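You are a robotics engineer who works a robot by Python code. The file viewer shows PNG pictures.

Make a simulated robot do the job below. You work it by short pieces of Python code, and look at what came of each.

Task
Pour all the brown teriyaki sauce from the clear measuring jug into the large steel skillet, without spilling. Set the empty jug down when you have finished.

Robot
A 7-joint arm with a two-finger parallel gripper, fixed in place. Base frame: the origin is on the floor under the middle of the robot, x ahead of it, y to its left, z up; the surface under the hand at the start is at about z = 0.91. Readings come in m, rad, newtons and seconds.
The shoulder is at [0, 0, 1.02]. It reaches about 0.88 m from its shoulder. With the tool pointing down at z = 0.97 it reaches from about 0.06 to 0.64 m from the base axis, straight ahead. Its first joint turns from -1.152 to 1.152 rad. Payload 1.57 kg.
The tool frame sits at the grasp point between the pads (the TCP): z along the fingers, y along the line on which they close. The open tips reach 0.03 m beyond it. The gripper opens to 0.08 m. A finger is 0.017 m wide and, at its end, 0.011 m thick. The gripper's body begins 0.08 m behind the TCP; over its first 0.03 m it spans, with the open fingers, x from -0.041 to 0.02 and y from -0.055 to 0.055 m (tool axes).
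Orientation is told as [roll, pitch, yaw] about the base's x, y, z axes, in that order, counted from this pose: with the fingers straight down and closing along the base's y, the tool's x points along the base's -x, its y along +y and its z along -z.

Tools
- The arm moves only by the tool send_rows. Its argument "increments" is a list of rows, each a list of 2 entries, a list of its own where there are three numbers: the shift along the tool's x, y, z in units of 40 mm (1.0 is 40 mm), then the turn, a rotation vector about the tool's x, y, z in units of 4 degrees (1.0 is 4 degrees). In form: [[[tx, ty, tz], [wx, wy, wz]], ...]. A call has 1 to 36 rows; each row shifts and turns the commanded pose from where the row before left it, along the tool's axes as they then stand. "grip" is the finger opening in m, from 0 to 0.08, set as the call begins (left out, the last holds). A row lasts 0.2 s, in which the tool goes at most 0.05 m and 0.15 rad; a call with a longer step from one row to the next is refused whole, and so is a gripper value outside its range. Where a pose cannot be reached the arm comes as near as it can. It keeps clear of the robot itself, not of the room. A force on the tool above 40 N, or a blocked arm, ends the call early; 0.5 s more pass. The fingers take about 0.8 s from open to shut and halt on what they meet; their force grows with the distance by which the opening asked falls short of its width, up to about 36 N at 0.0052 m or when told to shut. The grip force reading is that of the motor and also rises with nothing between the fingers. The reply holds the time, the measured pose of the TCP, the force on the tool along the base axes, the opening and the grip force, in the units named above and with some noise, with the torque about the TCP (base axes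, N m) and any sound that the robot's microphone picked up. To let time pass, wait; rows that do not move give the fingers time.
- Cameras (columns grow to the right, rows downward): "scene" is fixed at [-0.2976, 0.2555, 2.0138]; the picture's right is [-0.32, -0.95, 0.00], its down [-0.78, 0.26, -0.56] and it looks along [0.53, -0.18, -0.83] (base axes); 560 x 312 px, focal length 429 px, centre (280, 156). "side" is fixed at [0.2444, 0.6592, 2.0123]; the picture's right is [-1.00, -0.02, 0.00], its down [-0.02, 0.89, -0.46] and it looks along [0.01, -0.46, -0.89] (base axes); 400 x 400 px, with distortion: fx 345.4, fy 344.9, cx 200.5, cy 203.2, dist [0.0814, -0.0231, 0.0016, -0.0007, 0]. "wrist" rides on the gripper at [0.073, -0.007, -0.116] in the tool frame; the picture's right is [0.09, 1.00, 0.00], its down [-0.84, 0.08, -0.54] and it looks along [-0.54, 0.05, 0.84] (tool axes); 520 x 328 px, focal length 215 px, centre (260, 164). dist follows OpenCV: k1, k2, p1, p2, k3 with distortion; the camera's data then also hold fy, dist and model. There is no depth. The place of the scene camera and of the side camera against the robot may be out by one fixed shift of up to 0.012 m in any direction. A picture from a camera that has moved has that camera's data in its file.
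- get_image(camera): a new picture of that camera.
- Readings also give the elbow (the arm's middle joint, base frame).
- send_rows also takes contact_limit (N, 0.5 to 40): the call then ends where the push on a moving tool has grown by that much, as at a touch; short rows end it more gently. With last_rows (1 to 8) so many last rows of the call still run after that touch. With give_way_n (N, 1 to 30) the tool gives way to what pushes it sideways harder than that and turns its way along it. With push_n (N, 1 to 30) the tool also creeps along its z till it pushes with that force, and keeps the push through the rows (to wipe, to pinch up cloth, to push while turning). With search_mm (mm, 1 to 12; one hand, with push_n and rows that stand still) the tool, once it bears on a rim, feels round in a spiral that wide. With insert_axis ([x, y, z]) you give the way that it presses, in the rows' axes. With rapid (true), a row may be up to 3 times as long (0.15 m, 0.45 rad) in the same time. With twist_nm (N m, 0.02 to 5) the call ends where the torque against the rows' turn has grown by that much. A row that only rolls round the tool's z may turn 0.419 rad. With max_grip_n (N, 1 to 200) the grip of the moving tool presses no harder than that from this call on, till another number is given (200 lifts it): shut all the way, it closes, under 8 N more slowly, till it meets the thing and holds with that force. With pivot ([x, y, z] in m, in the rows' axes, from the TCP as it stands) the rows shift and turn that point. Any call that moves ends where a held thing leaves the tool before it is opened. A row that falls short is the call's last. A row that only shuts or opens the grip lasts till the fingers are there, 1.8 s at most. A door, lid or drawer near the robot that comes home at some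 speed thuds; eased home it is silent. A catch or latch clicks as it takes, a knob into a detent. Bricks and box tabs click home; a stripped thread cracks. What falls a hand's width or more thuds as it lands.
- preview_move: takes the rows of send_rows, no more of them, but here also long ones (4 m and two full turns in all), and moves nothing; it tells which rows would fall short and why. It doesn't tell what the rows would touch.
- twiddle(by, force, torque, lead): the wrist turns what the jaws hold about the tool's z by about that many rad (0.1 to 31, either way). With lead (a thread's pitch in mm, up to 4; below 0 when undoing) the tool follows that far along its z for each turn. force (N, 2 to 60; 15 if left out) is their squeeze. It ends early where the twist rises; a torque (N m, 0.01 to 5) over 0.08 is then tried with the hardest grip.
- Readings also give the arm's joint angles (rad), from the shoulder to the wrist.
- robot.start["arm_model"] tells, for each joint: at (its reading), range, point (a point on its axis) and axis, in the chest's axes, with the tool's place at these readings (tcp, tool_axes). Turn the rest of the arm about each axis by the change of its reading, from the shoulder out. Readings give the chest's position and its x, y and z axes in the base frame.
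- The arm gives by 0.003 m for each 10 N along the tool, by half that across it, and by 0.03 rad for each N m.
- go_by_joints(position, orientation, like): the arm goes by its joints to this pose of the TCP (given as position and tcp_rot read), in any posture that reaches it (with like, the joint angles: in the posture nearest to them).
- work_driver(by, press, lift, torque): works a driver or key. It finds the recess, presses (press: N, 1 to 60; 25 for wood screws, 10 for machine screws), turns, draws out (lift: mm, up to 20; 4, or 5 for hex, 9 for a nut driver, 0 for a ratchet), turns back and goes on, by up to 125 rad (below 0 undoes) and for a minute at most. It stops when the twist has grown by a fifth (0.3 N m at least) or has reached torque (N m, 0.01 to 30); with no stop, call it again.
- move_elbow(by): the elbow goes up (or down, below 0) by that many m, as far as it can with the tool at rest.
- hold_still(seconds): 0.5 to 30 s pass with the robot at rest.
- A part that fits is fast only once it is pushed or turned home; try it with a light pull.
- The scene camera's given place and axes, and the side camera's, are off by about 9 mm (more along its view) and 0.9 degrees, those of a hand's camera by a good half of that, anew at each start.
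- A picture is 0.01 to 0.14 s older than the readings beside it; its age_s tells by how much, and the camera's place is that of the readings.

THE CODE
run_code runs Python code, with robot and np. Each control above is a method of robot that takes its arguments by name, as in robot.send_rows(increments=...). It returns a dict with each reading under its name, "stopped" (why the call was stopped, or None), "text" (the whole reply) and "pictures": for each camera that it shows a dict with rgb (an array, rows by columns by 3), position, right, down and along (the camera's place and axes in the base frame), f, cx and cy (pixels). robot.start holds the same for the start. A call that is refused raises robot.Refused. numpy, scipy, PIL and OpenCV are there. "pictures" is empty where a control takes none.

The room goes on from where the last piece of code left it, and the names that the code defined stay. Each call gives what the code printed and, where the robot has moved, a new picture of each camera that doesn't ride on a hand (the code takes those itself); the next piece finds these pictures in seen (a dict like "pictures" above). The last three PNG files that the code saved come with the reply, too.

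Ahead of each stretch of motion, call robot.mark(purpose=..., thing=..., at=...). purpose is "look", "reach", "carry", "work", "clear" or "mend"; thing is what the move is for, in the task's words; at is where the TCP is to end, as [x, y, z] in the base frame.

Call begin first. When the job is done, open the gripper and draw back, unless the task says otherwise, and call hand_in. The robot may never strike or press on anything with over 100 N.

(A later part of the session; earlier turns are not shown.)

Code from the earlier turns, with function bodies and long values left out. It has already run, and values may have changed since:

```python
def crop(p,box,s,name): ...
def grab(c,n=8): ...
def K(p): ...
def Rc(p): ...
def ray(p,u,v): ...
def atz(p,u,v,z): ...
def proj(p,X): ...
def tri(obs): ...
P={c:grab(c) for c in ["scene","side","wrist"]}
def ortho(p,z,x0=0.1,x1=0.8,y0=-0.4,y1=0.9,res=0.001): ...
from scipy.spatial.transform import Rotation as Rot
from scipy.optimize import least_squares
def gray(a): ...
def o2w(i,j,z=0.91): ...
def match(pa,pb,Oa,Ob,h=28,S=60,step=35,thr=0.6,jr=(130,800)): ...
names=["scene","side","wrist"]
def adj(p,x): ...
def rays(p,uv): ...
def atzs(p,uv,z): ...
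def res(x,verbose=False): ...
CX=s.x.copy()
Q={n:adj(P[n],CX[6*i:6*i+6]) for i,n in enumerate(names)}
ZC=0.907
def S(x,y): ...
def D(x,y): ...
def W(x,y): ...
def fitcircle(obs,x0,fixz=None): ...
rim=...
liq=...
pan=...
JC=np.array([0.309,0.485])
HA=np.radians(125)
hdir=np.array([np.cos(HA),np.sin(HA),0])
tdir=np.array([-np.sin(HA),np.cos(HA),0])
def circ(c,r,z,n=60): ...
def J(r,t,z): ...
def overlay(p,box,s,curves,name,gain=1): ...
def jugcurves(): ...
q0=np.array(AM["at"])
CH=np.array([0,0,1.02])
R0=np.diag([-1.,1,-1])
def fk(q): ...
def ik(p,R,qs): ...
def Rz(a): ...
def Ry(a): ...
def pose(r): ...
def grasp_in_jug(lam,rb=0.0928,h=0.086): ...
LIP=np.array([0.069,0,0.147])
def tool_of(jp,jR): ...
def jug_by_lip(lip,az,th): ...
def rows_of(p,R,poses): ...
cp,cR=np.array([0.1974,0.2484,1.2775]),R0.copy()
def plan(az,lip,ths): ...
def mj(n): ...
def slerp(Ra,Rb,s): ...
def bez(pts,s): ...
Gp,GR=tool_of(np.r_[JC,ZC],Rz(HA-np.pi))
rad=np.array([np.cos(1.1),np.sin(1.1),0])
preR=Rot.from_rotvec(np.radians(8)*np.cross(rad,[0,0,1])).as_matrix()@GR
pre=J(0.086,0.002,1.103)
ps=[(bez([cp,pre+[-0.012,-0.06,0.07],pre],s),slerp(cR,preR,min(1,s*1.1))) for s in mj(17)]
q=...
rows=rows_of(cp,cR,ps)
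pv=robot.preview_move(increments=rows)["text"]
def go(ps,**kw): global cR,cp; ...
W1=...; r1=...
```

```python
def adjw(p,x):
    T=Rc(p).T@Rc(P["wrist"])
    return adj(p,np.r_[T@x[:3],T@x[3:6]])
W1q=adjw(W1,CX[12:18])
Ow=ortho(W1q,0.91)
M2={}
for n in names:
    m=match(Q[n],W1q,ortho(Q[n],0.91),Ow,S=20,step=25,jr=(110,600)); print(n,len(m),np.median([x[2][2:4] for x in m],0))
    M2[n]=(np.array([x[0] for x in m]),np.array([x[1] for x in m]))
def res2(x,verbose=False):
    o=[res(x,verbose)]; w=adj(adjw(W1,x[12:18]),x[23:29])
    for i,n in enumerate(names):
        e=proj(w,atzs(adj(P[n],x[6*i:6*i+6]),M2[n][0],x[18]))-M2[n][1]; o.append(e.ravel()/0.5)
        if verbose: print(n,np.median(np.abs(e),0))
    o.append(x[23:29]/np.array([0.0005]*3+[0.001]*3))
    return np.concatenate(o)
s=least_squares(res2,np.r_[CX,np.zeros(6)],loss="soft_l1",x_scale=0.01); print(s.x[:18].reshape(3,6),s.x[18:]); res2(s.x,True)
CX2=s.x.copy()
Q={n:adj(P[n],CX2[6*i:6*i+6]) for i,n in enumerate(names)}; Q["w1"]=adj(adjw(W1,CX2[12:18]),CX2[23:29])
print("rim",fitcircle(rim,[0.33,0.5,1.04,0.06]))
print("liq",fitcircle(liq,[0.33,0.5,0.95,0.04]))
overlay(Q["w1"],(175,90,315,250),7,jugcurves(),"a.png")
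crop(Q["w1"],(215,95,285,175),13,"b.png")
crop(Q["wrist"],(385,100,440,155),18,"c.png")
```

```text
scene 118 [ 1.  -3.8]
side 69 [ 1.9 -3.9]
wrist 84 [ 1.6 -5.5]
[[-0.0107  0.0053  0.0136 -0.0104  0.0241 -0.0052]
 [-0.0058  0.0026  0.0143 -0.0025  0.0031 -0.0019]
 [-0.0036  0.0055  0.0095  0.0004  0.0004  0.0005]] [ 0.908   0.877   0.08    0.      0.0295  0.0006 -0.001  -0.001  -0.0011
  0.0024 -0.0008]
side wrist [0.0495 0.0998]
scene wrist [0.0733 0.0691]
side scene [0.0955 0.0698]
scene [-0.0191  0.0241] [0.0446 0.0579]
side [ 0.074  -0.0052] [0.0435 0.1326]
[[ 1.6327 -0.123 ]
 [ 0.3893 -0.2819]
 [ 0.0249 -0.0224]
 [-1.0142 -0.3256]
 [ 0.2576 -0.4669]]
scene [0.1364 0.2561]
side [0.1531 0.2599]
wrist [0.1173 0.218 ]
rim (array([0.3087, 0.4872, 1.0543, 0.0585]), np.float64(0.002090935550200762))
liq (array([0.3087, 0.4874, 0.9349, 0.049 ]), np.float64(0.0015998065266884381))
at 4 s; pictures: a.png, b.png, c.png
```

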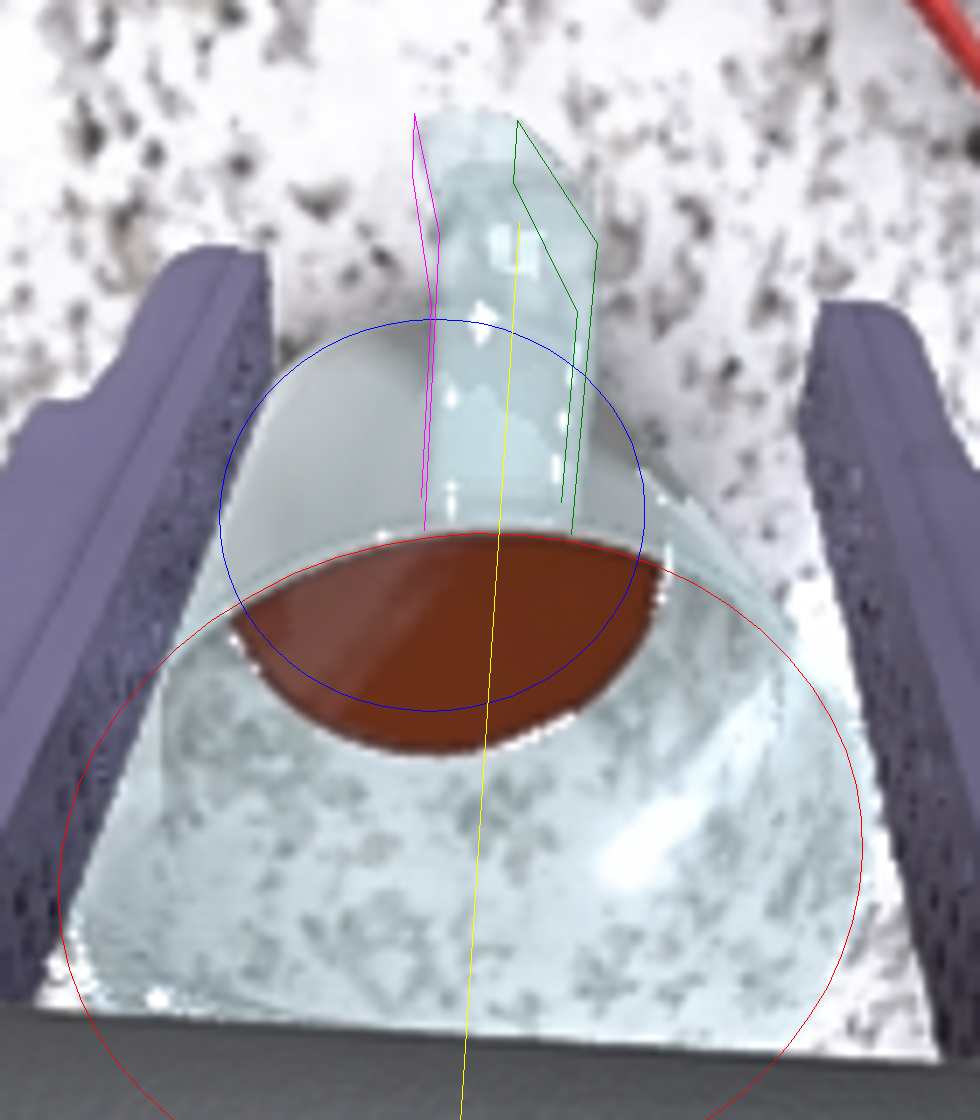

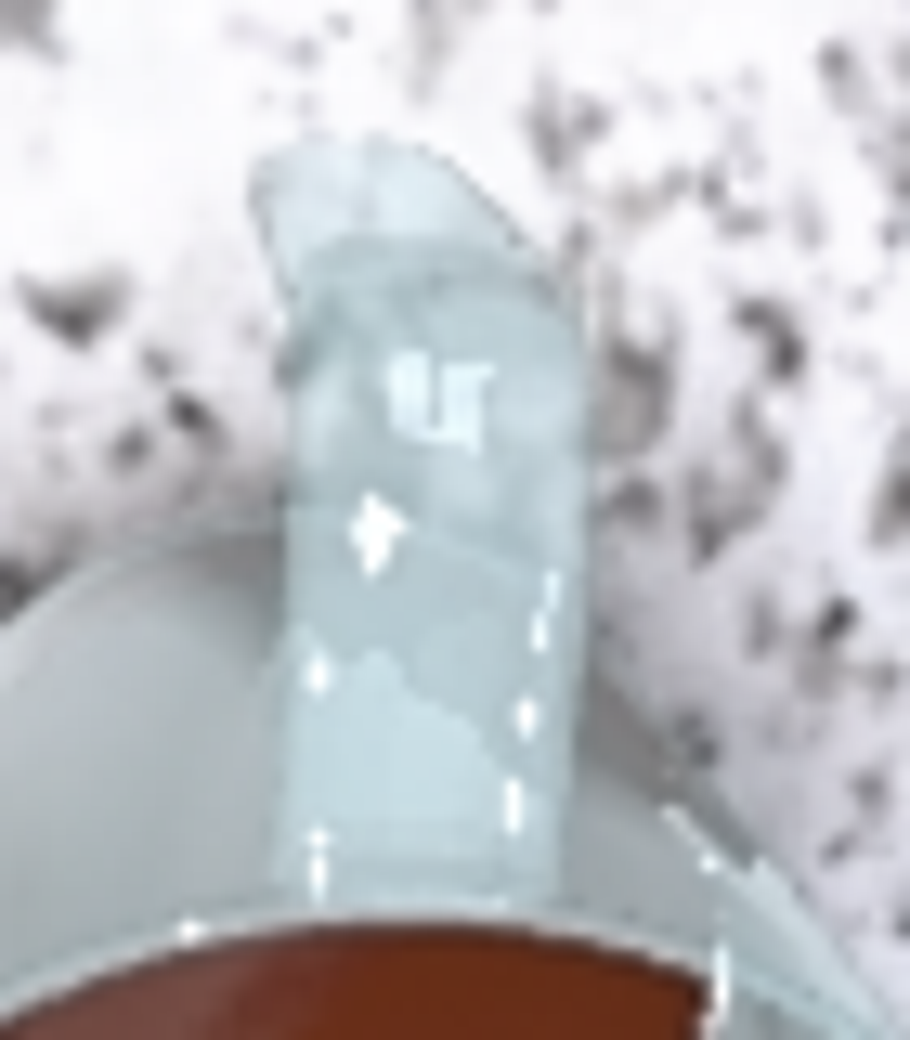

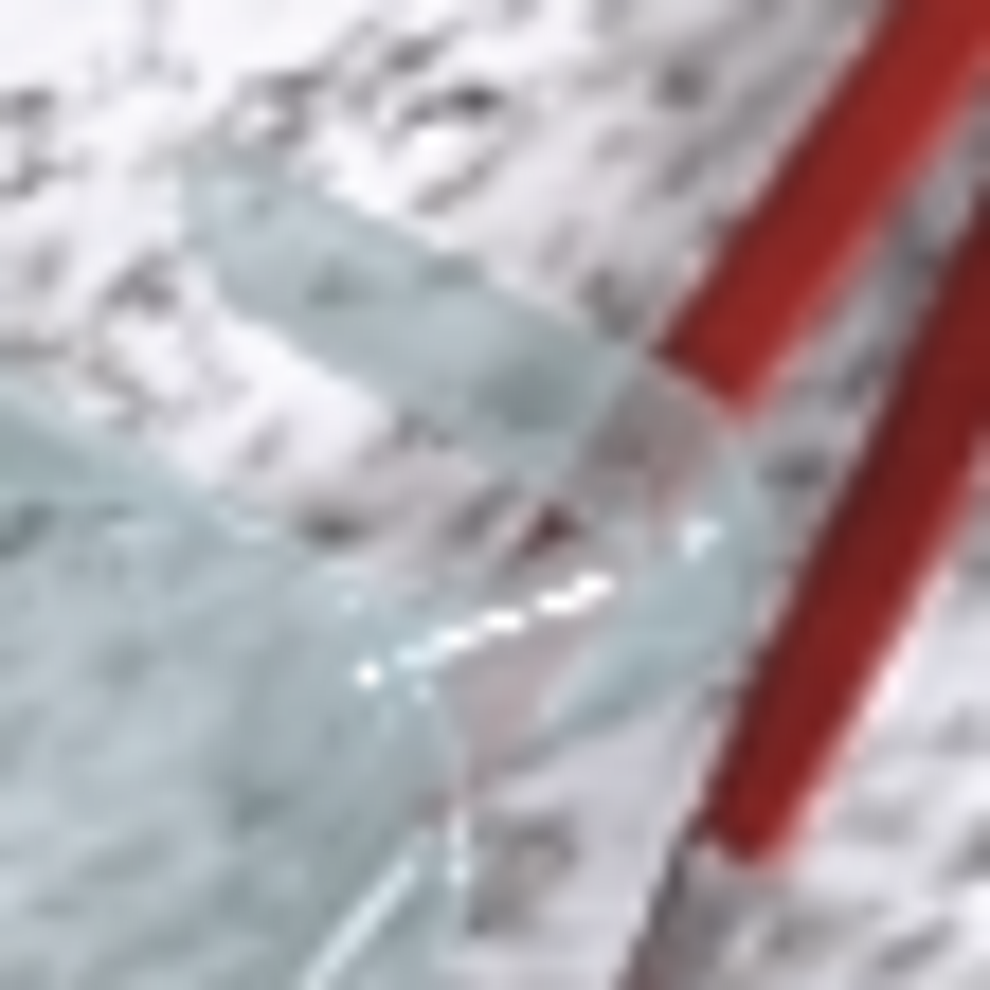

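```python
def toJ(X): d=X-np.r_[JC,0]; return np.array([d@hdir,d@tdir,d[2]])
def at_t(p,u,v,t):
    r=ray(p,u,v); k=(t-toJ(p["position"])[1])/(r@tdir); return toJ(p["position"]+k*r)
for x,y in[(272,870),(560,870),(285,520),(590,520),(292,380),(585,380)]:
    print(toJ(atz(Q["w1"],215+x/13,95+y/13,1.044)))
print("low",[toJ(atz(Q["w1"],215+x/13,95+y/13,0.935)) for x,y in[(248,190),(360,132)]])
print("knee",toJ(atz(Q["w1"],215+440/13,95+243/13,1.035)))
for a,b in[((290,168),(225,300)),((480,262),(400,400)),((640,345),(550,495))]:
    m=(np.array(a)+b)/2
    print([at_t(Q["wrist"],385+x/18,100+y/18,-0.001) for x,y in(a,m,b)])
print("top",at_t(Q["wrist"],385+650/18,100+700/18,-0.011),at_t(Q["wrist"],385+550/18,100+745/18,-0.011))
```

```text
[0.0595 0.0096 1.044 ]
[ 0.0602 -0.0119  1.044 ]
[0.0861 0.0099 1.044 ]
[ 0.0872 -0.0118  1.044 ]
[0.096  0.0099 1.044 ]
[ 0.0973 -0.0106  1.044 ]
low [array([0.0934, 0.01  , 0.935 ]), array([ 0.1001, -0.0014,  0.935 ])]
knee [ 0.1047 -0.0006  1.035 ]
[array([ 0.1061, -0.001 ,  0.9375]), array([ 0.0967, -0.001 ,  0.948 ]), array([ 0.0877, -0.001 ,  0.9582])]
[array([ 0.1081, -0.001 ,  0.9732]), array([ 0.0986, -0.001 ,  0.9826]), array([ 0.0893, -0.001 ,  0.9917])]
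[array([ 0.1092, -0.001 ,  1.0006]), array([ 0.0993, -0.001 ,  1.0098]), array([ 0.0897, -0.001 ,  1.0187])]
top [ 0.0835 -0.011   1.0438] [ 0.0736 -0.011   1.0443]
at 4 s; pictures: none, as the robot has not moved
```

```python
ZC=0.908
JC=np.array([0.309,0.485])+(-0.001*tdir)[:2]
gp,gR=grasp_in_jug(np.radians(7),rb=0.0955,h=0.086); Gp,GR=tool_of(np.r_[JC,ZC],Rz(HA-np.pi))
ps=[(bez([cp,Gp],s),slerp(cR,GR,min(1,s*1.25))) for s in mj(10)]
q=np.array(r1["joint angles"])
for p,R in ps:
    q,e=ik(p,R,q); pts=fk(q)[2]; print(q.round(3),round(e,4),round(np.linalg.norm(pts[5]-CH),3))
pv=robot.preview_move(increments=rows_of(cp,cR,ps))["text"]; print(pv)
if pv.startswith("every"):
    robot.mark(purpose="reach",thing="clear measuring jug",at=Gp.tolist())
    r2=go(ps)
    W2=adjw(grab("wrist"),CX2[12:18]); overlay(W2,(0,0,520,328),3,jugcurves(),"a.png")
```

```text
[-1.096  0.807 -0.038  0.709  0.109  1.471  2.048] 0.0 0.641
[-1.097  0.815 -0.033  0.711  0.109  1.469  2.049] 0.0 0.641
[-1.098  0.828 -0.025  0.713  0.109  1.465  2.05 ] 0.0 0.64
[-1.1    0.847 -0.017  0.713  0.108  1.463  2.051] 0.0 0.64
[-1.102  0.871 -0.009  0.708  0.108  1.463  2.053] 0.0 0.64
[-1.104  0.898 -0.004  0.699  0.108  1.465  2.055] 0.0 0.64
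[-1.105  0.925  0.     0.688  0.108  1.47   2.057] 0.0 0.641
[-1.107  0.921  0.018  0.711  0.108  1.435  2.055] 0.0 0.638
[-1.107  0.918  0.029  0.725  0.109  1.412  2.053] 0.0 0.636
[-1.108  0.918  0.032  0.73   0.109  1.404  2.053] 0.0 0.636
every row is in reach
clock: 6.0
position: [0.2543, 0.5638, 0.9925]
tcp_rot: [0.004, 0.122, -0.956]
wrist_force: [0.0, 0.2, 0.7]
torque: [0.01, 0.03, -0.04]
gripper_width: 0.0598
finger_force: 0.0
joint angles: [-1.108, 0.911, 0.04, 0.735, 0.108, 1.396, 2.051]
elbow: [0.1404, 0.2784, 1.2165]
joints allow a turn about the tool's z of: [0.873, -5.061]
chest position: [0.0005, -0.0005, 1.0199]
chest axes: [[1.0, 0.0, 0.0], [0.0, 1.0, 0.0], [0.0, 0.0, 1.0]]
err [-0.0007 -0.     -0.0015] [ 0.0021 -0.0033  0.0034]
at 6 s; pictures: scene, side, a.png
```

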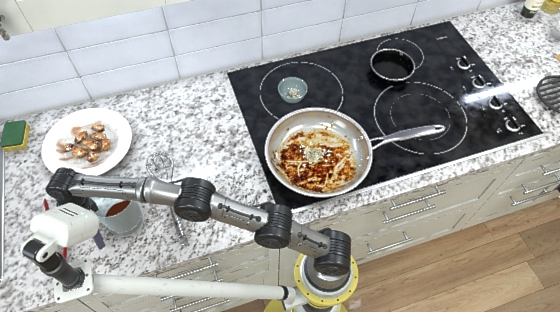

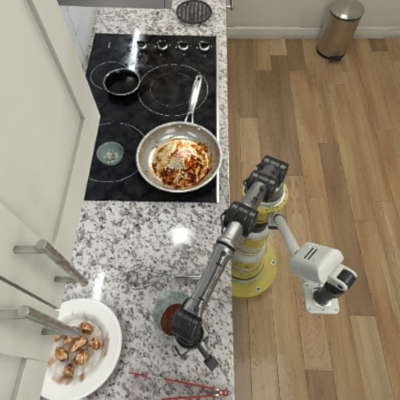

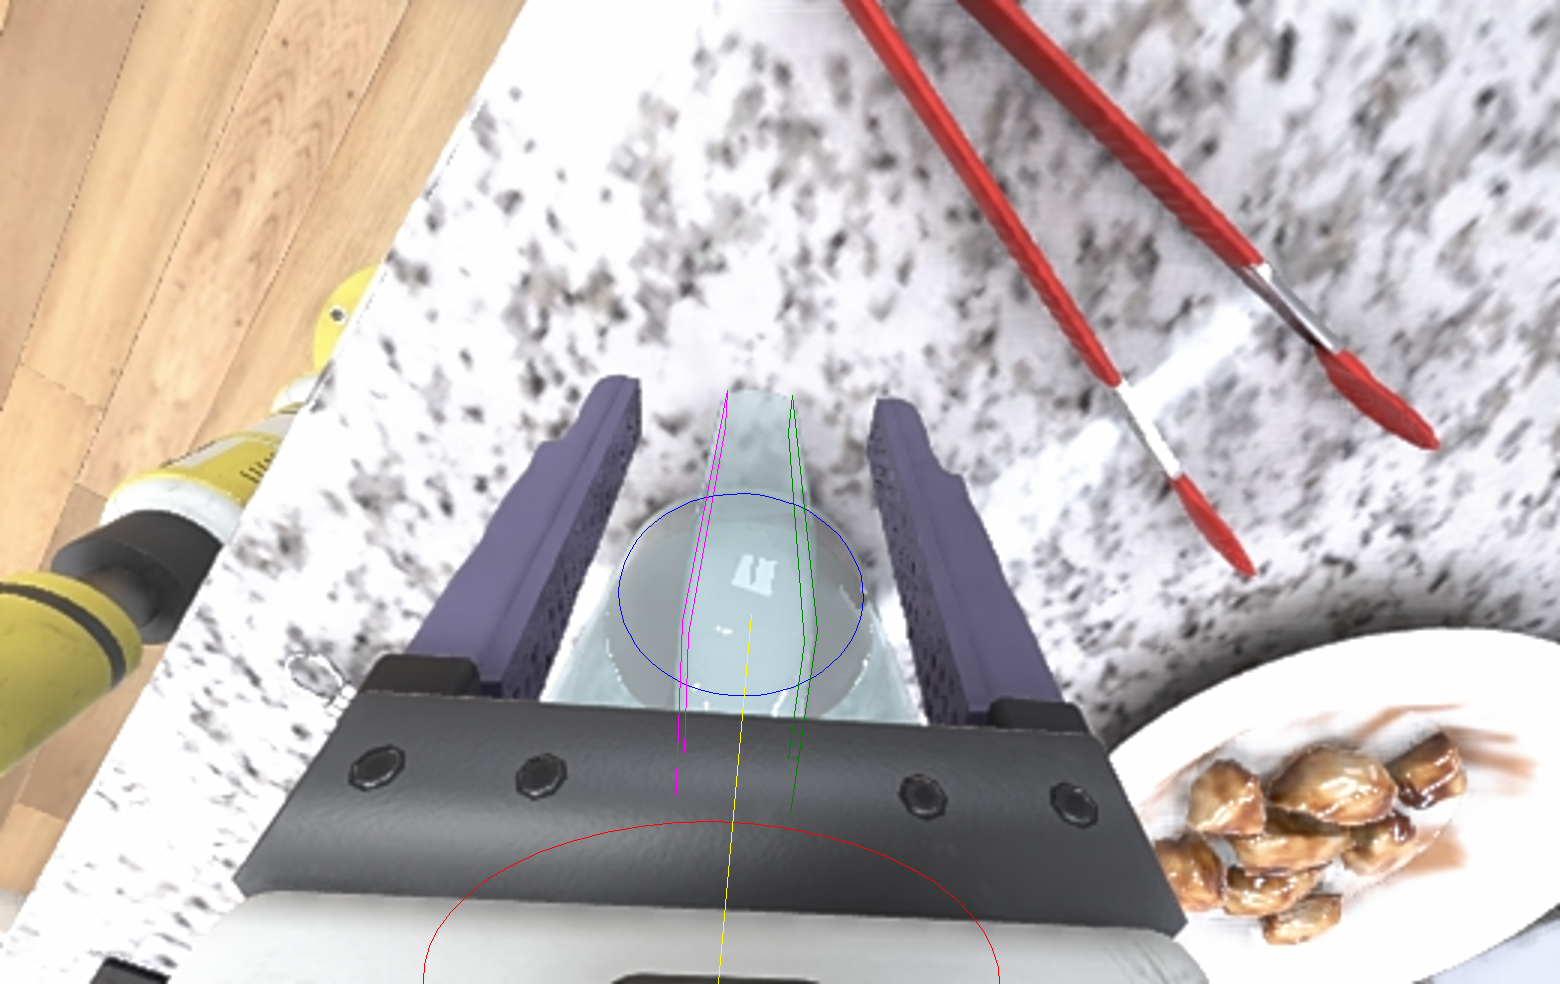

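```python
robot.mark(purpose="reach",thing="clear measuring jug",at=Gp.tolist())
r3=go([(cp,cR)]*5,grip=0.0)
W3=adjw(grab("wrist"),CX2[12:18]); crop(W3,(160,90,340,260),6,"a.png")
sc=adj(grab("scene"),CX2[:6]); crop(sc,(60,170,160,260),10,"b.png")
```

```text
clock: 7.6
position: [0.255, 0.5639, 0.993]
tcp_rot: [0.002, 0.122, -0.956]
wrist_force: [0.1, 0.9, 0.6]
mean force: [-0.12, 0.36, -0.13]
torque: [-0.07, 0.1, 0.0]
gripper_width: 0.0219
finger_force: 35.6
joint angles: [-1.107, 0.915, 0.038, 0.73, 0.108, 1.4, 2.049]
elbow: [0.1391, 0.2784, 1.213]
joints allow a turn about the tool's z of: [0.873, -5.061]
chest position: [0.0005, -0.0005, 1.0199]
chest axes: [[1.0, 0.0, 0.0], [0.0, 1.0, 0.0], [0.0, 0.0, 1.0]]
err [-0.      0.0001 -0.001 ] [ 0.001  -0.0017  0.0037]
at 8 s; pictures: scene, side, a.png, b.png
```

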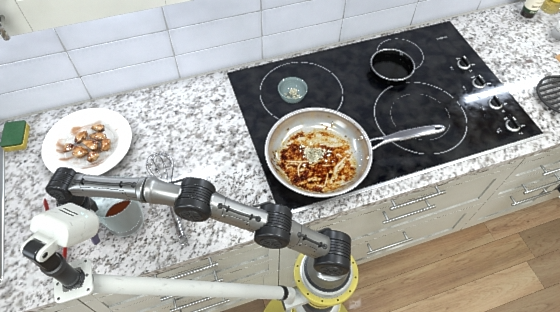

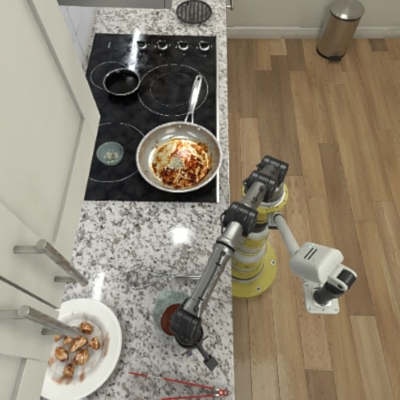

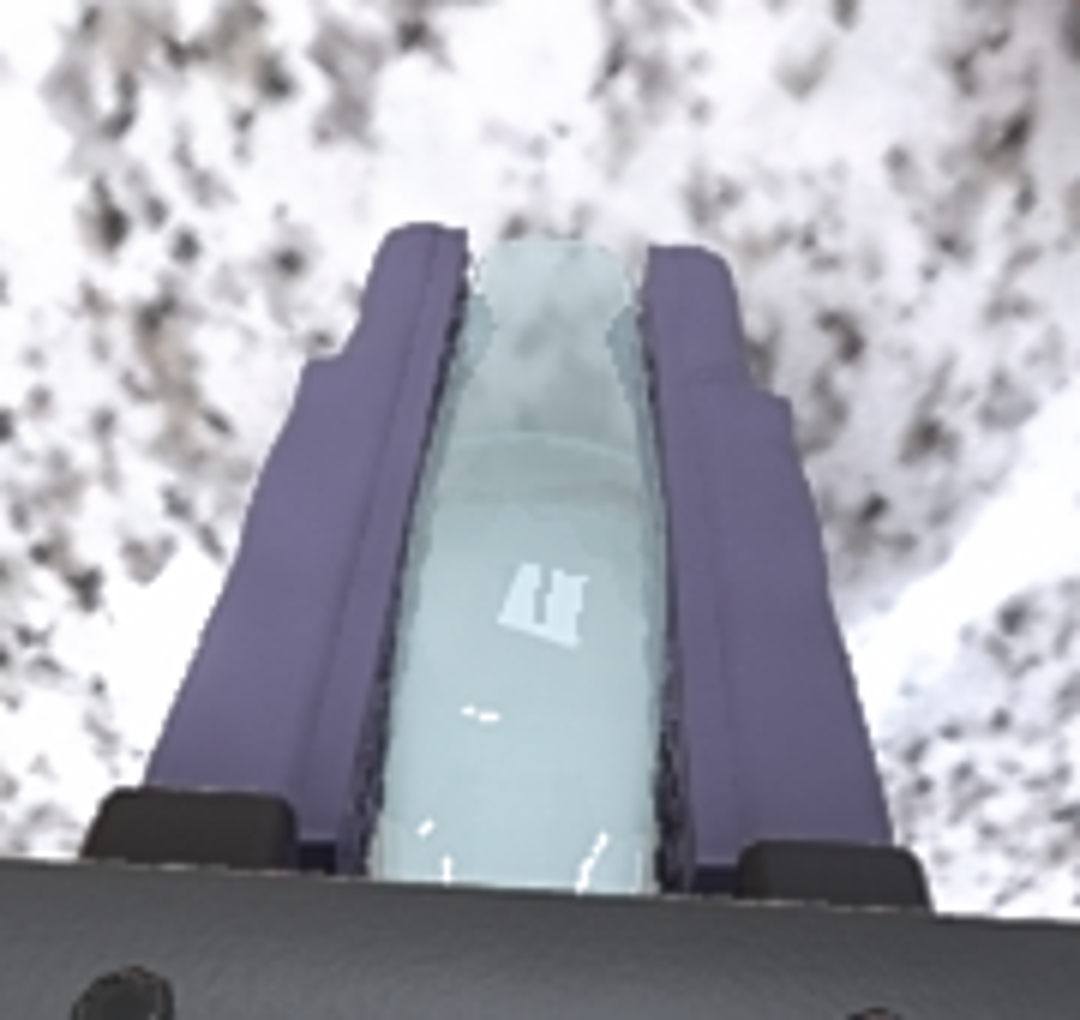

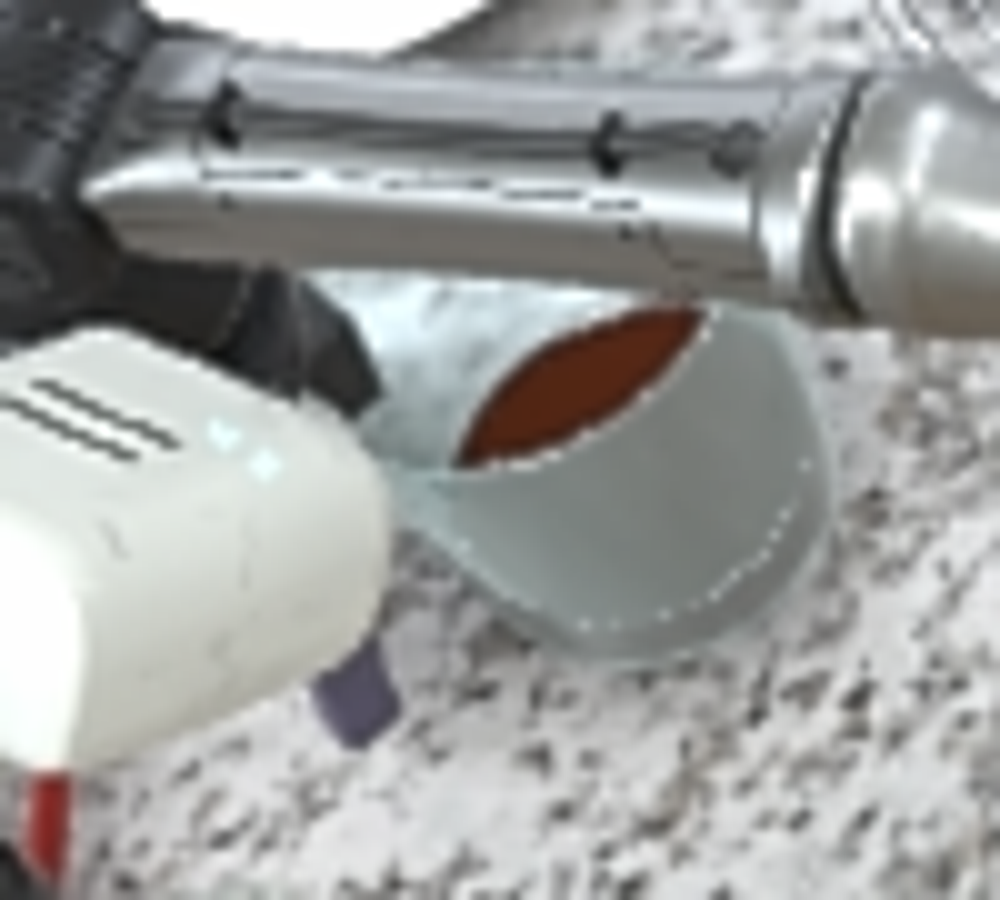

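```python
up=cp+np.array([0,0,0.05])-0.014*rad
ps=[(bez([cp,cp+[0,0,0.03],up],s),cR) for s in mj(7)]
ps+= [ps[-1]]*3
pv=robot.preview_move(increments=rows_of(cp,cR,ps))["text"]; print(pv)
if pv.startswith("every"):
    robot.mark(purpose="carry",thing="clear measuring jug",at=up.tolist())
    r4=go(ps)
    W4=adjw(grab("wrist"),CX2[12:18]); crop(W4,(160,90,340,260),6,"a.png")
    def jug_of(p,R): jR=R@gR.T; return p-jR@gp,jR
    def jc(p,R):
        jp,jR=jug_of(p,R)
        cs=[(circ([0,0],0.059,0.146),"red"),(circ([0,0],0.05,0),"blue"),(np.array([LIP,[-0.1,0,0.14],[-0.1,0,0.027]]),"yellow")]
        return [(c@jR.T+jp,k) for c,k in cs]
    sc=adj(grab("scene",4),CX2[:6]); overlay(sc,(60,160,160,260),10,jc(*pose(r4)),"b.png")
    sd=adj(grab("side",4),CX2[6:12]); overlay(sd,(130,270,230,370),10,jc(*pose(r4)),"c.png")
```

```text
every row is in reach
clock: 9.7
position: [0.2494, 0.5526, 1.0438]
tcp_rot: [0.0, 0.127, -0.958]
wrist_force: [0.3, 0.0, -3.7]
mean force: [-0.29, 0.03, -3.16]
torque: [0.21, 0.16, 0.02]
gripper_width: 0.0219
finger_force: 36.3
joint angles: [-1.107, 0.88, -0.007, 0.698, 0.112, 1.511, 2.061]
elbow: [0.1318, 0.2706, 1.2356]
joints allow a turn about the tool's z of: [0.873, -5.061]
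chest position: [0.0005, -0.0005, 1.0199]
chest axes: [[1.0, 0.0, 0.0], [0.0, 1.0, 0.0], [0.0, 0.0, 1.0]]
err [ 0.0007  0.0013 -0.0002] [0.004  0.0028 0.0019]
at 10 s; pictures: scene, side, a.png, b.png, c.png
```

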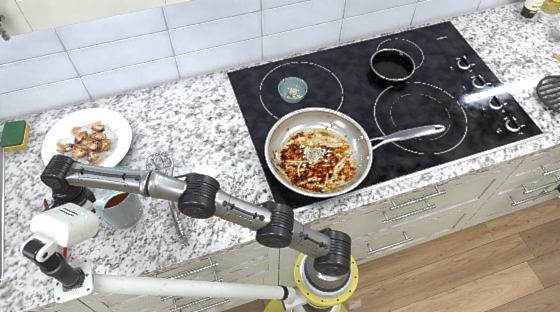

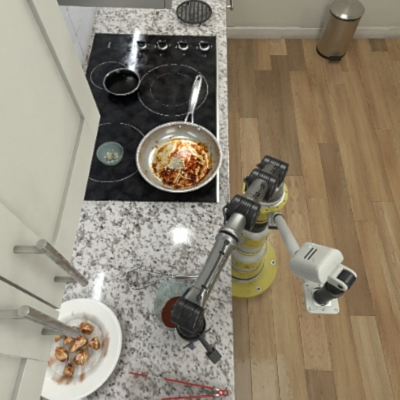

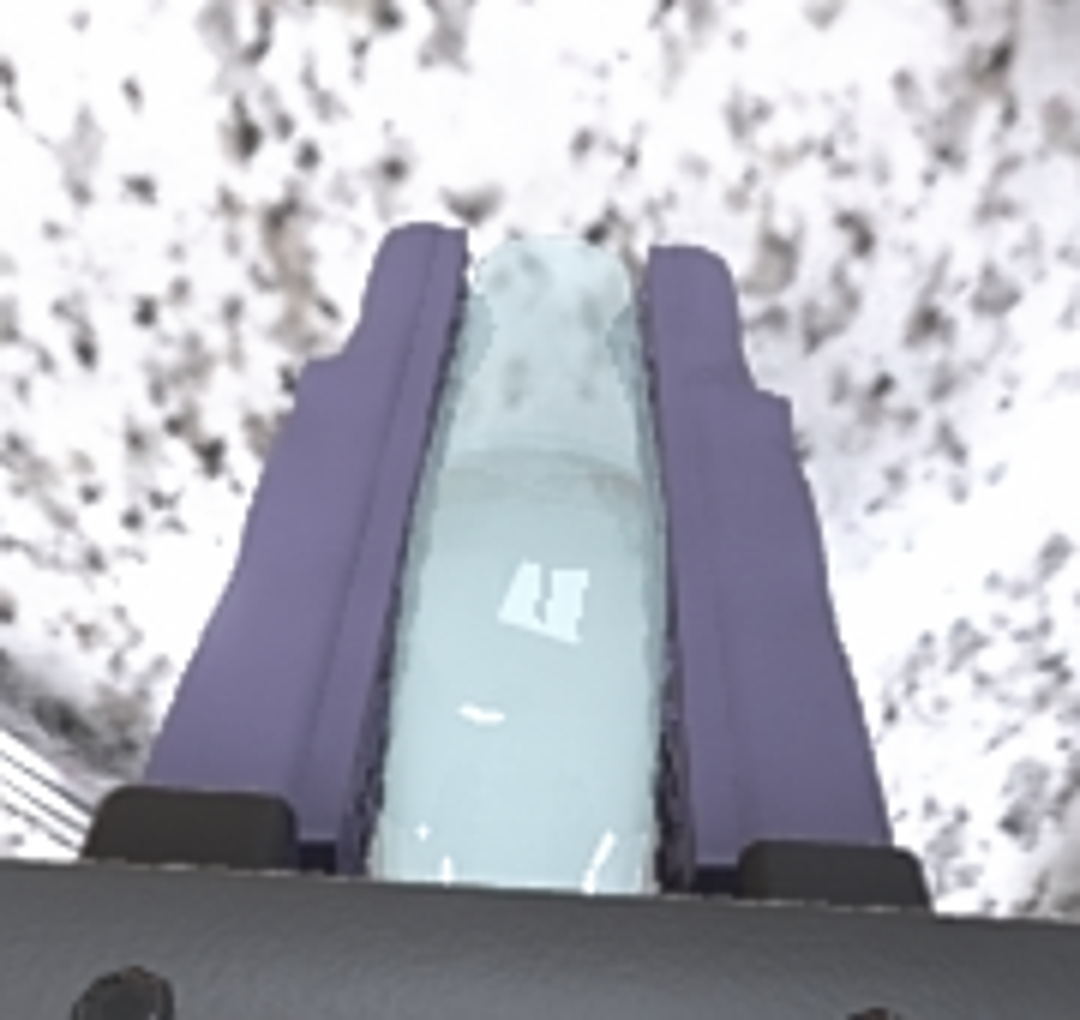

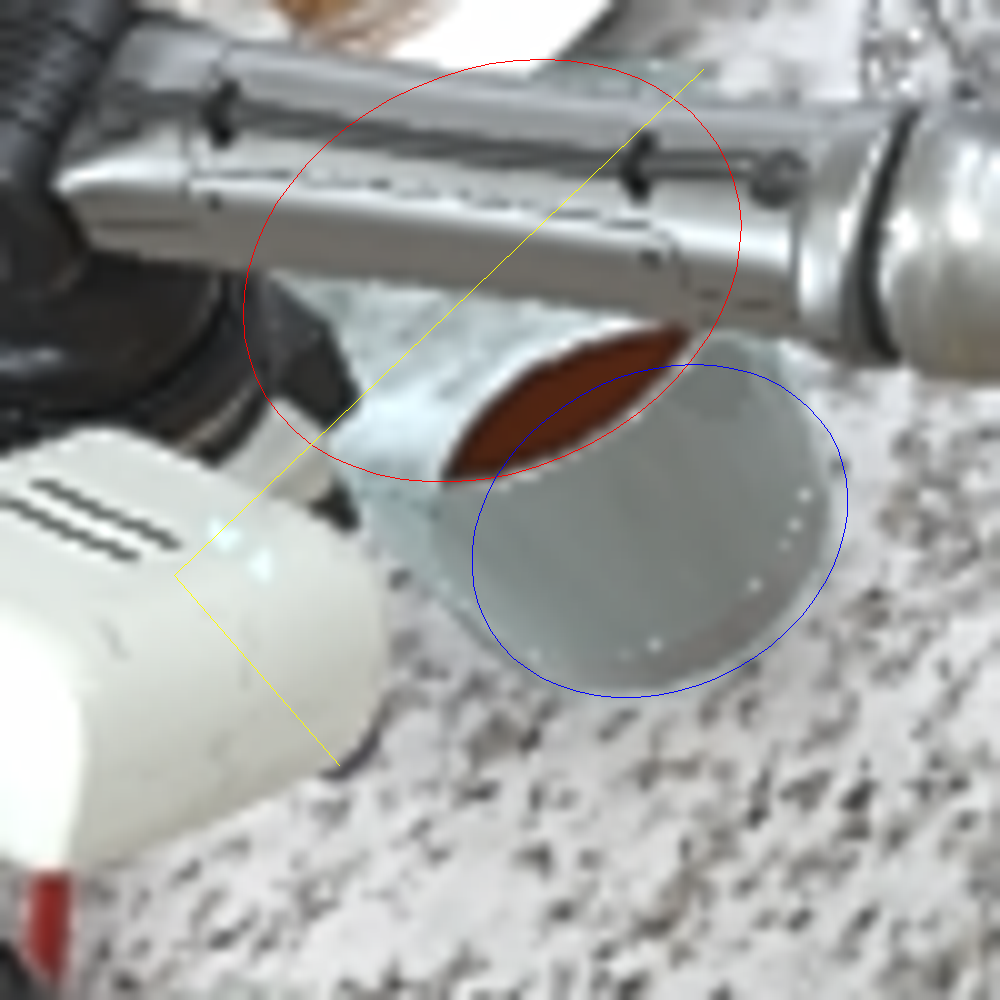

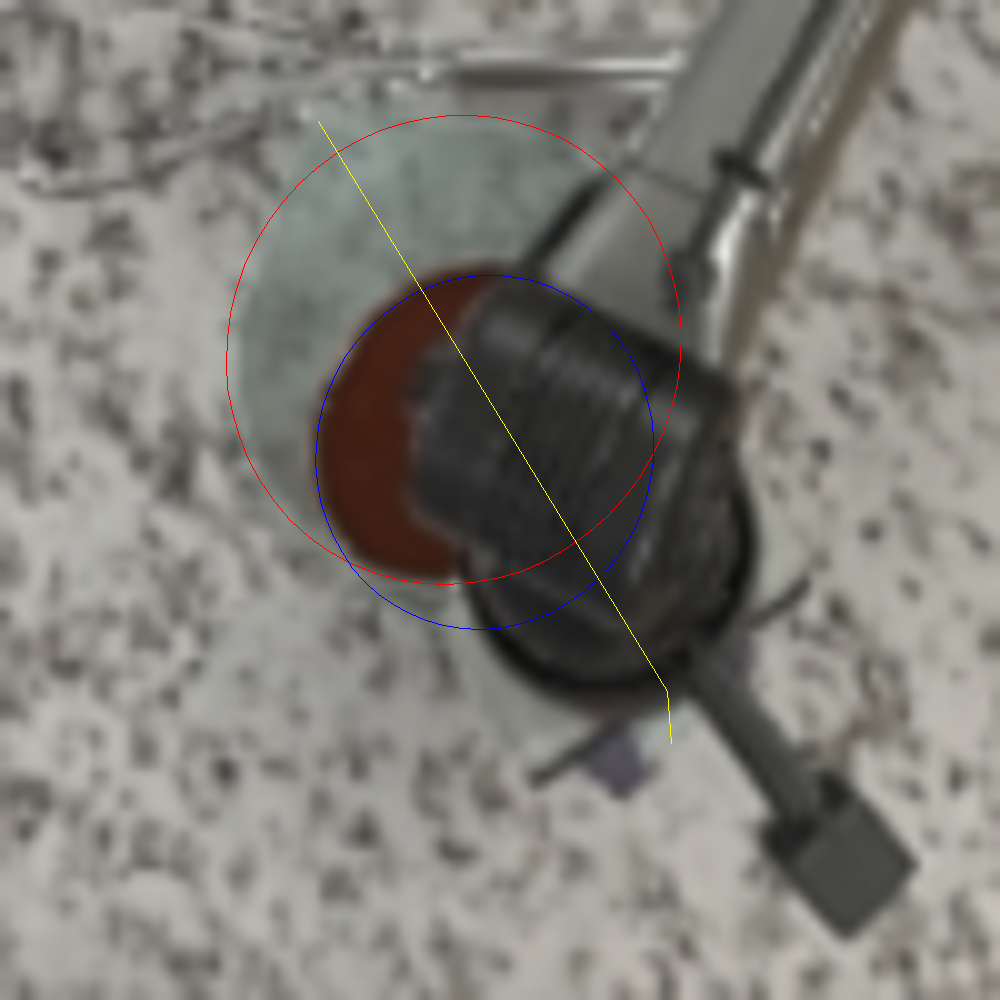

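```python
def xz(obs):
    A=[];b=[]
    for p,u,v in obs:
        r=ray(p,u,v); n=np.array([r[2],-r[0]]); A.append(n); b.append(n@p["position"][[0,2]])
    return np.linalg.lstsq(np.array(A),np.array(b),rcond=None)[0]
print("cabinet edge",xz([(Q["side"],100,117),(Q["scene"],100,18.3)]))
print("cab handle",tri([(Q["side"],255/3,850/3),(Q["scene"],22/3,113/3)]))
print("pan",fitcircle(pan,[0.35,-0.1,0.97,0.16]))
PC=np.array([0.331,-0.102])
# volume held against tilt
g=np.mgrid[-0.06:0.06:0.001,-0.06:0.06:0.001,0.004:0.146:0.001].reshape(3,-1).T
g=g[np.hypot(g[:,0],g[:,1])<0.047+g[:,2]*0.01/0.146]
print("V",(g[:,2]<0.027).sum()/1000,[(t,int((((g-[0.064,0,0.146])@Ry(np.radians(t)).T)[:,2]<0).sum()/1000)) for t in(55,60,65,68,70,75,80,85)])
body=np.concatenate([circ([0,0],0.05+0.009*h/0.146,h,24) for h in np.linspace(0,0.146,8)]+[LIP[None]])
RIM=circ(PC,0.16,0.962,120)
def ss(x): x=np.clip(x,0,1); return x*x*(3-2*x)
AZ=np.radians(-150); az0=HA-np.pi
jp,jR=jug_of(cp,cR); lip0=jp+jR@LIP
LXY=np.array([0.362,-0.085])
def low(th): return 0.019*np.sin(th)-0.147*np.cos(th)
carry=[]
N=30
for k,s in enumerate(mj(N)):
    t=(k+1)/N
    th=np.radians(56)*ss((t-0.5)/0.5)
    xy=bez([lip0[:2],[0.345,0.15],LXY],s)
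    zb=0.958+0.04*ss(t/0.3)-0.012*ss((t-0.6)/0.4)
    carry.append(tool_of(*jug_by_lip(np.r_[xy,zb-low(th)],az0+(AZ-az0)*ss(t/0.9),th)))
def check(ps,q,step=2):
    for i,(p,R) in enumerate(ps):
        q,e=ik(p,R,q); pts=fk(q)[2]; jp,jR=jug_of(p,R); B=body@jR.T+jp
        if i%step==0 or i==len(ps)-1: print(i,q.round(2),round(e,4),"wr",pts[5].round(3),"lip",(jp+jR@LIP).round(3),"tilt",round(np.degrees(np.arccos(np.clip(jR[2,2],-1,1)))),"low",B[:,2].min().round(3),"rimgap",np.linalg.norm(B[:,None]-RIM,axis=2).min().round(3))
    return q
qq=check(carry,np.array(r4["joint angles"]))
rw=np.array(rows_of(cp,cR,carry)); print(np.linalg.norm(rw,axis=2).max(0))
print(robot.preview_move(increments=rw.tolist())["text"])
def lipz(d): return np.interp(d,[56,65,70,80,88,100,120],[0.986-low(np.radians(56)),1.03,1.017,0.997,0.99,0.99,1.005])
def pourpose(d): return tool_of(*jug_by_lip(np.r_[LXY,lipz(d)],AZ,np.radians(d)))
pp=[pourpose(d) for d in(60,65,70,75,80,90,100,105,110,115,120)]
check(pp,qq,1)
print(robot.preview_move(increments=rows_of(cp,cR,carry[1::2]+pp))["text"])
```

```text
cabinet edge [0.458 1.461]
cab handle (array([0.4187, 0.5226, 1.4875]), [array([0., 0.]), array([ 0.1, -0.1])])
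pan (array([ 0.3319, -0.102 ,  0.9601,  0.1625]), np.float64(0.0056959661774047265))
V 166.667 [(55, 417), (60, 305), (65, 205), (68, 152), (70, 120), (75, 53), (80, 9), (85, 0)]
0 [-1.11  0.87 -0.    0.71  0.11  1.51  2.07] 0.0 wr [0.265 0.528 1.265] lip [0.343 0.415 1.106] tilt 0 low 0.959 rimgap 0.364
2 [-1.09  0.85 -0.01  0.72  0.1   1.52  2.11] 0.0 wr [0.271 0.521 1.274] lip [0.343 0.404 1.115] tilt 0 low 0.968 rimgap 0.355
4 [-1.06  0.81 -0.    0.75  0.1   1.52  2.17] 0.0 wr [0.282 0.504 1.287] lip [0.343 0.381 1.128] tilt 0 low 0.981 rimgap 0.336
6 [-1.01  0.75  0.01  0.81  0.1   1.49  2.25] 0.0 wr [0.299 0.479 1.298] lip [0.344 0.349 1.14 ] tilt 0 low 0.993 rimgap 0.308
8 [-0.95  0.66  0.04  0.91  0.09  1.44  2.33] 0.0 wr [0.32  0.443 1.303] lip [0.344 0.308 1.145] tilt 0 low 0.998 rimgap 0.271
10 [-0.86  0.57  0.08  1.02  0.08  1.38  2.41] 0.0 wr [0.344 0.399 1.303] lip [0.346 0.261 1.145] tilt 0 low 0.998 rimgap 0.225
12 [-0.75  0.49  0.11  1.12  0.08  1.32  2.48] 0.0 wr [0.371 0.346 1.303] lip [0.347 0.21  1.145] tilt 0 low 0.998 rimgap 0.175
14 [-0.63  0.43  0.13  1.2   0.07  1.28  2.54] 0.0 wr [0.397 0.287 1.303] lip [0.349 0.158 1.145] tilt 0 low 0.998 rimgap 0.123
16 [-0.48  0.36  0.15  1.27  0.09  1.22  2.56] 0.0 wr [0.417 0.218 1.309] lip [0.351 0.106 1.144] tilt 3 low 0.998 rimgap 0.079
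18 [-0.32  0.28  0.17  1.34  0.17  1.11  2.53] 0.0 wr [0.423 0.14  1.319] lip [0.353 0.057 1.139] tilt 10 low 0.998 rimgap 0.051
20 [-0.15  0.18  0.2   1.42  0.3   0.96  2.44] 0.0 wr [0.412 0.064 1.324] lip [0.356 0.013 1.128] tilt 20 low 0.996 rimgap 0.037
22 [0.01 0.08 0.26 1.52 0.53 0.8  2.24] 0.0 wr [ 0.388 -0.003  1.316] lip [ 0.358 -0.024  1.11 ] tilt 31 low 0.993 rimgap 0.032
24 [ 0.15 -0.03  0.36  1.6   0.85  0.7   1.92] 0.0 wr [ 0.358 -0.054  1.298] lip [ 0.36  -0.053  1.088] tilt 41 low 0.991 rimgap 0.029
26 [ 0.27 -0.13  0.48  1.64  1.17  0.71  1.58] 0.0 wr [ 0.332 -0.09   1.274] lip [ 0.361 -0.073  1.067] tilt 50 low 0.988 rimgap 0.027
28 [ 0.33 -0.18  0.56  1.65  1.34  0.76  1.39] 0.0 wr [ 0.317 -0.11   1.258] lip [ 0.362 -0.084  1.054] tilt 55 low 0.986 rimgap 0.025
29 [ 0.34 -0.19  0.58  1.65  1.37  0.77  1.36] 0.0 wr [ 0.315 -0.112  1.255] lip [ 0.362 -0.085  1.052] tilt 56 low 0.986 rimgap 0.025
[0.8672 1.6176]
every row is in reach
0 [ 0.38 -0.23  0.64  1.67  1.49  0.81  1.23] 0.0 wr [ 0.303 -0.119  1.241] lip [ 0.362 -0.085  1.042] tilt 60 low 0.985 rimgap 0.026
1 [ 0.42 -0.27  0.71  1.7   1.62  0.88  1.09] 0.0 wr [ 0.288 -0.128  1.222] lip [ 0.362 -0.085  1.03 ] tilt 65 low 0.985 rimgap 0.028
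2 [ 0.46 -0.31  0.79  1.72  1.73  0.97  0.96] 0.0 wr [ 0.274 -0.136  1.2  ] lip [ 0.362 -0.085  1.017] tilt 70 low 0.985 rimgap 0.029
3 [ 0.5  -0.34  0.85  1.75  1.82  1.06  0.86] 0.0 wr [ 0.26  -0.144  1.181] lip [ 0.362 -0.085  1.007] tilt 75 low 0.987 rimgap 0.03
4 [ 0.55 -0.35  0.9   1.77  1.89  1.17  0.77] 0.0 wr [ 0.248 -0.151  1.16 ] lip [ 0.362 -0.085  0.997] tilt 80 low 0.99 rimgap 0.031
5 [ 0.63 -0.37  0.99  1.79  1.97  1.39  0.66] 0.0 wr [ 0.225 -0.164  1.128] lip [ 0.362 -0.085  0.99 ] tilt 90 low 0.99 rimgap 0.046
6 [ 0.7  -0.37  1.07  1.8   2.02  1.62  0.59] 0.0 wr [ 0.206 -0.175  1.098] lip [ 0.362 -0.085  0.99 ] tilt 100 low 0.99 rimgap 0.067
7 [ 0.73 -0.36  1.1   1.8   2.04  1.72  0.57] 0.0 wr [ 0.199 -0.179  1.086] lip [ 0.362 -0.085  0.994] tilt 105 low 0.994 rimgap 0.08
8 [ 0.76 -0.35  1.14  1.8   2.06  1.83  0.55] 0.0 wr [ 0.192 -0.183  1.073] lip [ 0.362 -0.085  0.998] tilt 110 low 0.998 rimgap 0.092
9 [ 0.78 -0.34  1.17  1.79  2.08  1.93  0.53] 0.0 wr [ 0.187 -0.186  1.059] lip [ 0.362 -0.085  1.001] tilt 115 low 1.001 rimgap 0.104
10 [ 0.8  -0.39  1.3   1.71  2.12  2.01  0.56] 0.0 wr [ 0.184 -0.188  1.045] lip [ 0.362 -0.085  1.005] tilt 120 low 1.005 rimgap 0.115
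every row is in reach
at 10 s; pictures: scene, side
```

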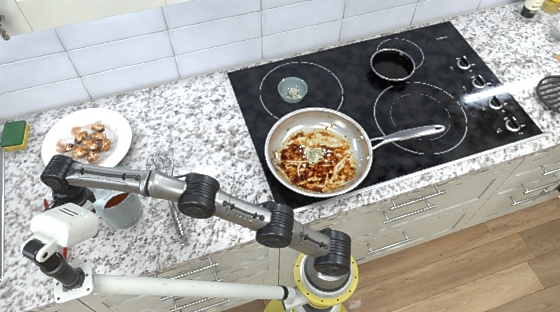

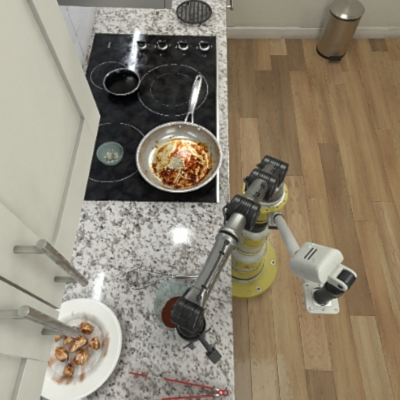

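```python
robot.mark(purpose="carry",thing="clear measuring jug",at=carry[-1][0].tolist())
r5=go(carry)
def look(r,n=3,ov=True):
    cs=jc(*pose(r)) if ov else []
    w=adjw(grab("wrist",n),CX2[12:18]); overlay(w,(0,0,520,328),3,[],"a.png")
    sc=adj(grab("scene",n),CX2[:6]); overlay(sc,(230,50,400,210),6,cs,"b.png")
    sd=adj(grab("side",n),CX2[6:12]); overlay(sd,(100,80,250,210),7,cs,"c.png")
look(r5)
```

```text
clock: 16.1
position: [0.4867, -0.0138, 1.1546]
tcp_rot: [0.008, 1.098, -2.612]
wrist_force: [-0.3, -0.2, -3.6]
torque: [0.02, -0.08, 0.0]
gripper_width: 0.0219
finger_force: 35.6
joint angles: [0.34, -0.133, 0.48, 1.717, 1.386, 0.757, 1.332]
elbow: [0.0609, -0.0216, 1.3628]
joints allow a turn about the tool's z of: [1.745, -4.887]
chest position: [0.0005, -0.0005, 1.0199]
chest axes: [[1.0, 0.0, 0.0], [0.0, 1.0, 0.0], [0.0, 0.0, 1.0]]
err [ 0.0012 -0.0001 -0.0001] [-0.0039 -0.0005 -0.0011]
at 17 s; pictures: scene, side, a.png, b.png, c.png
```

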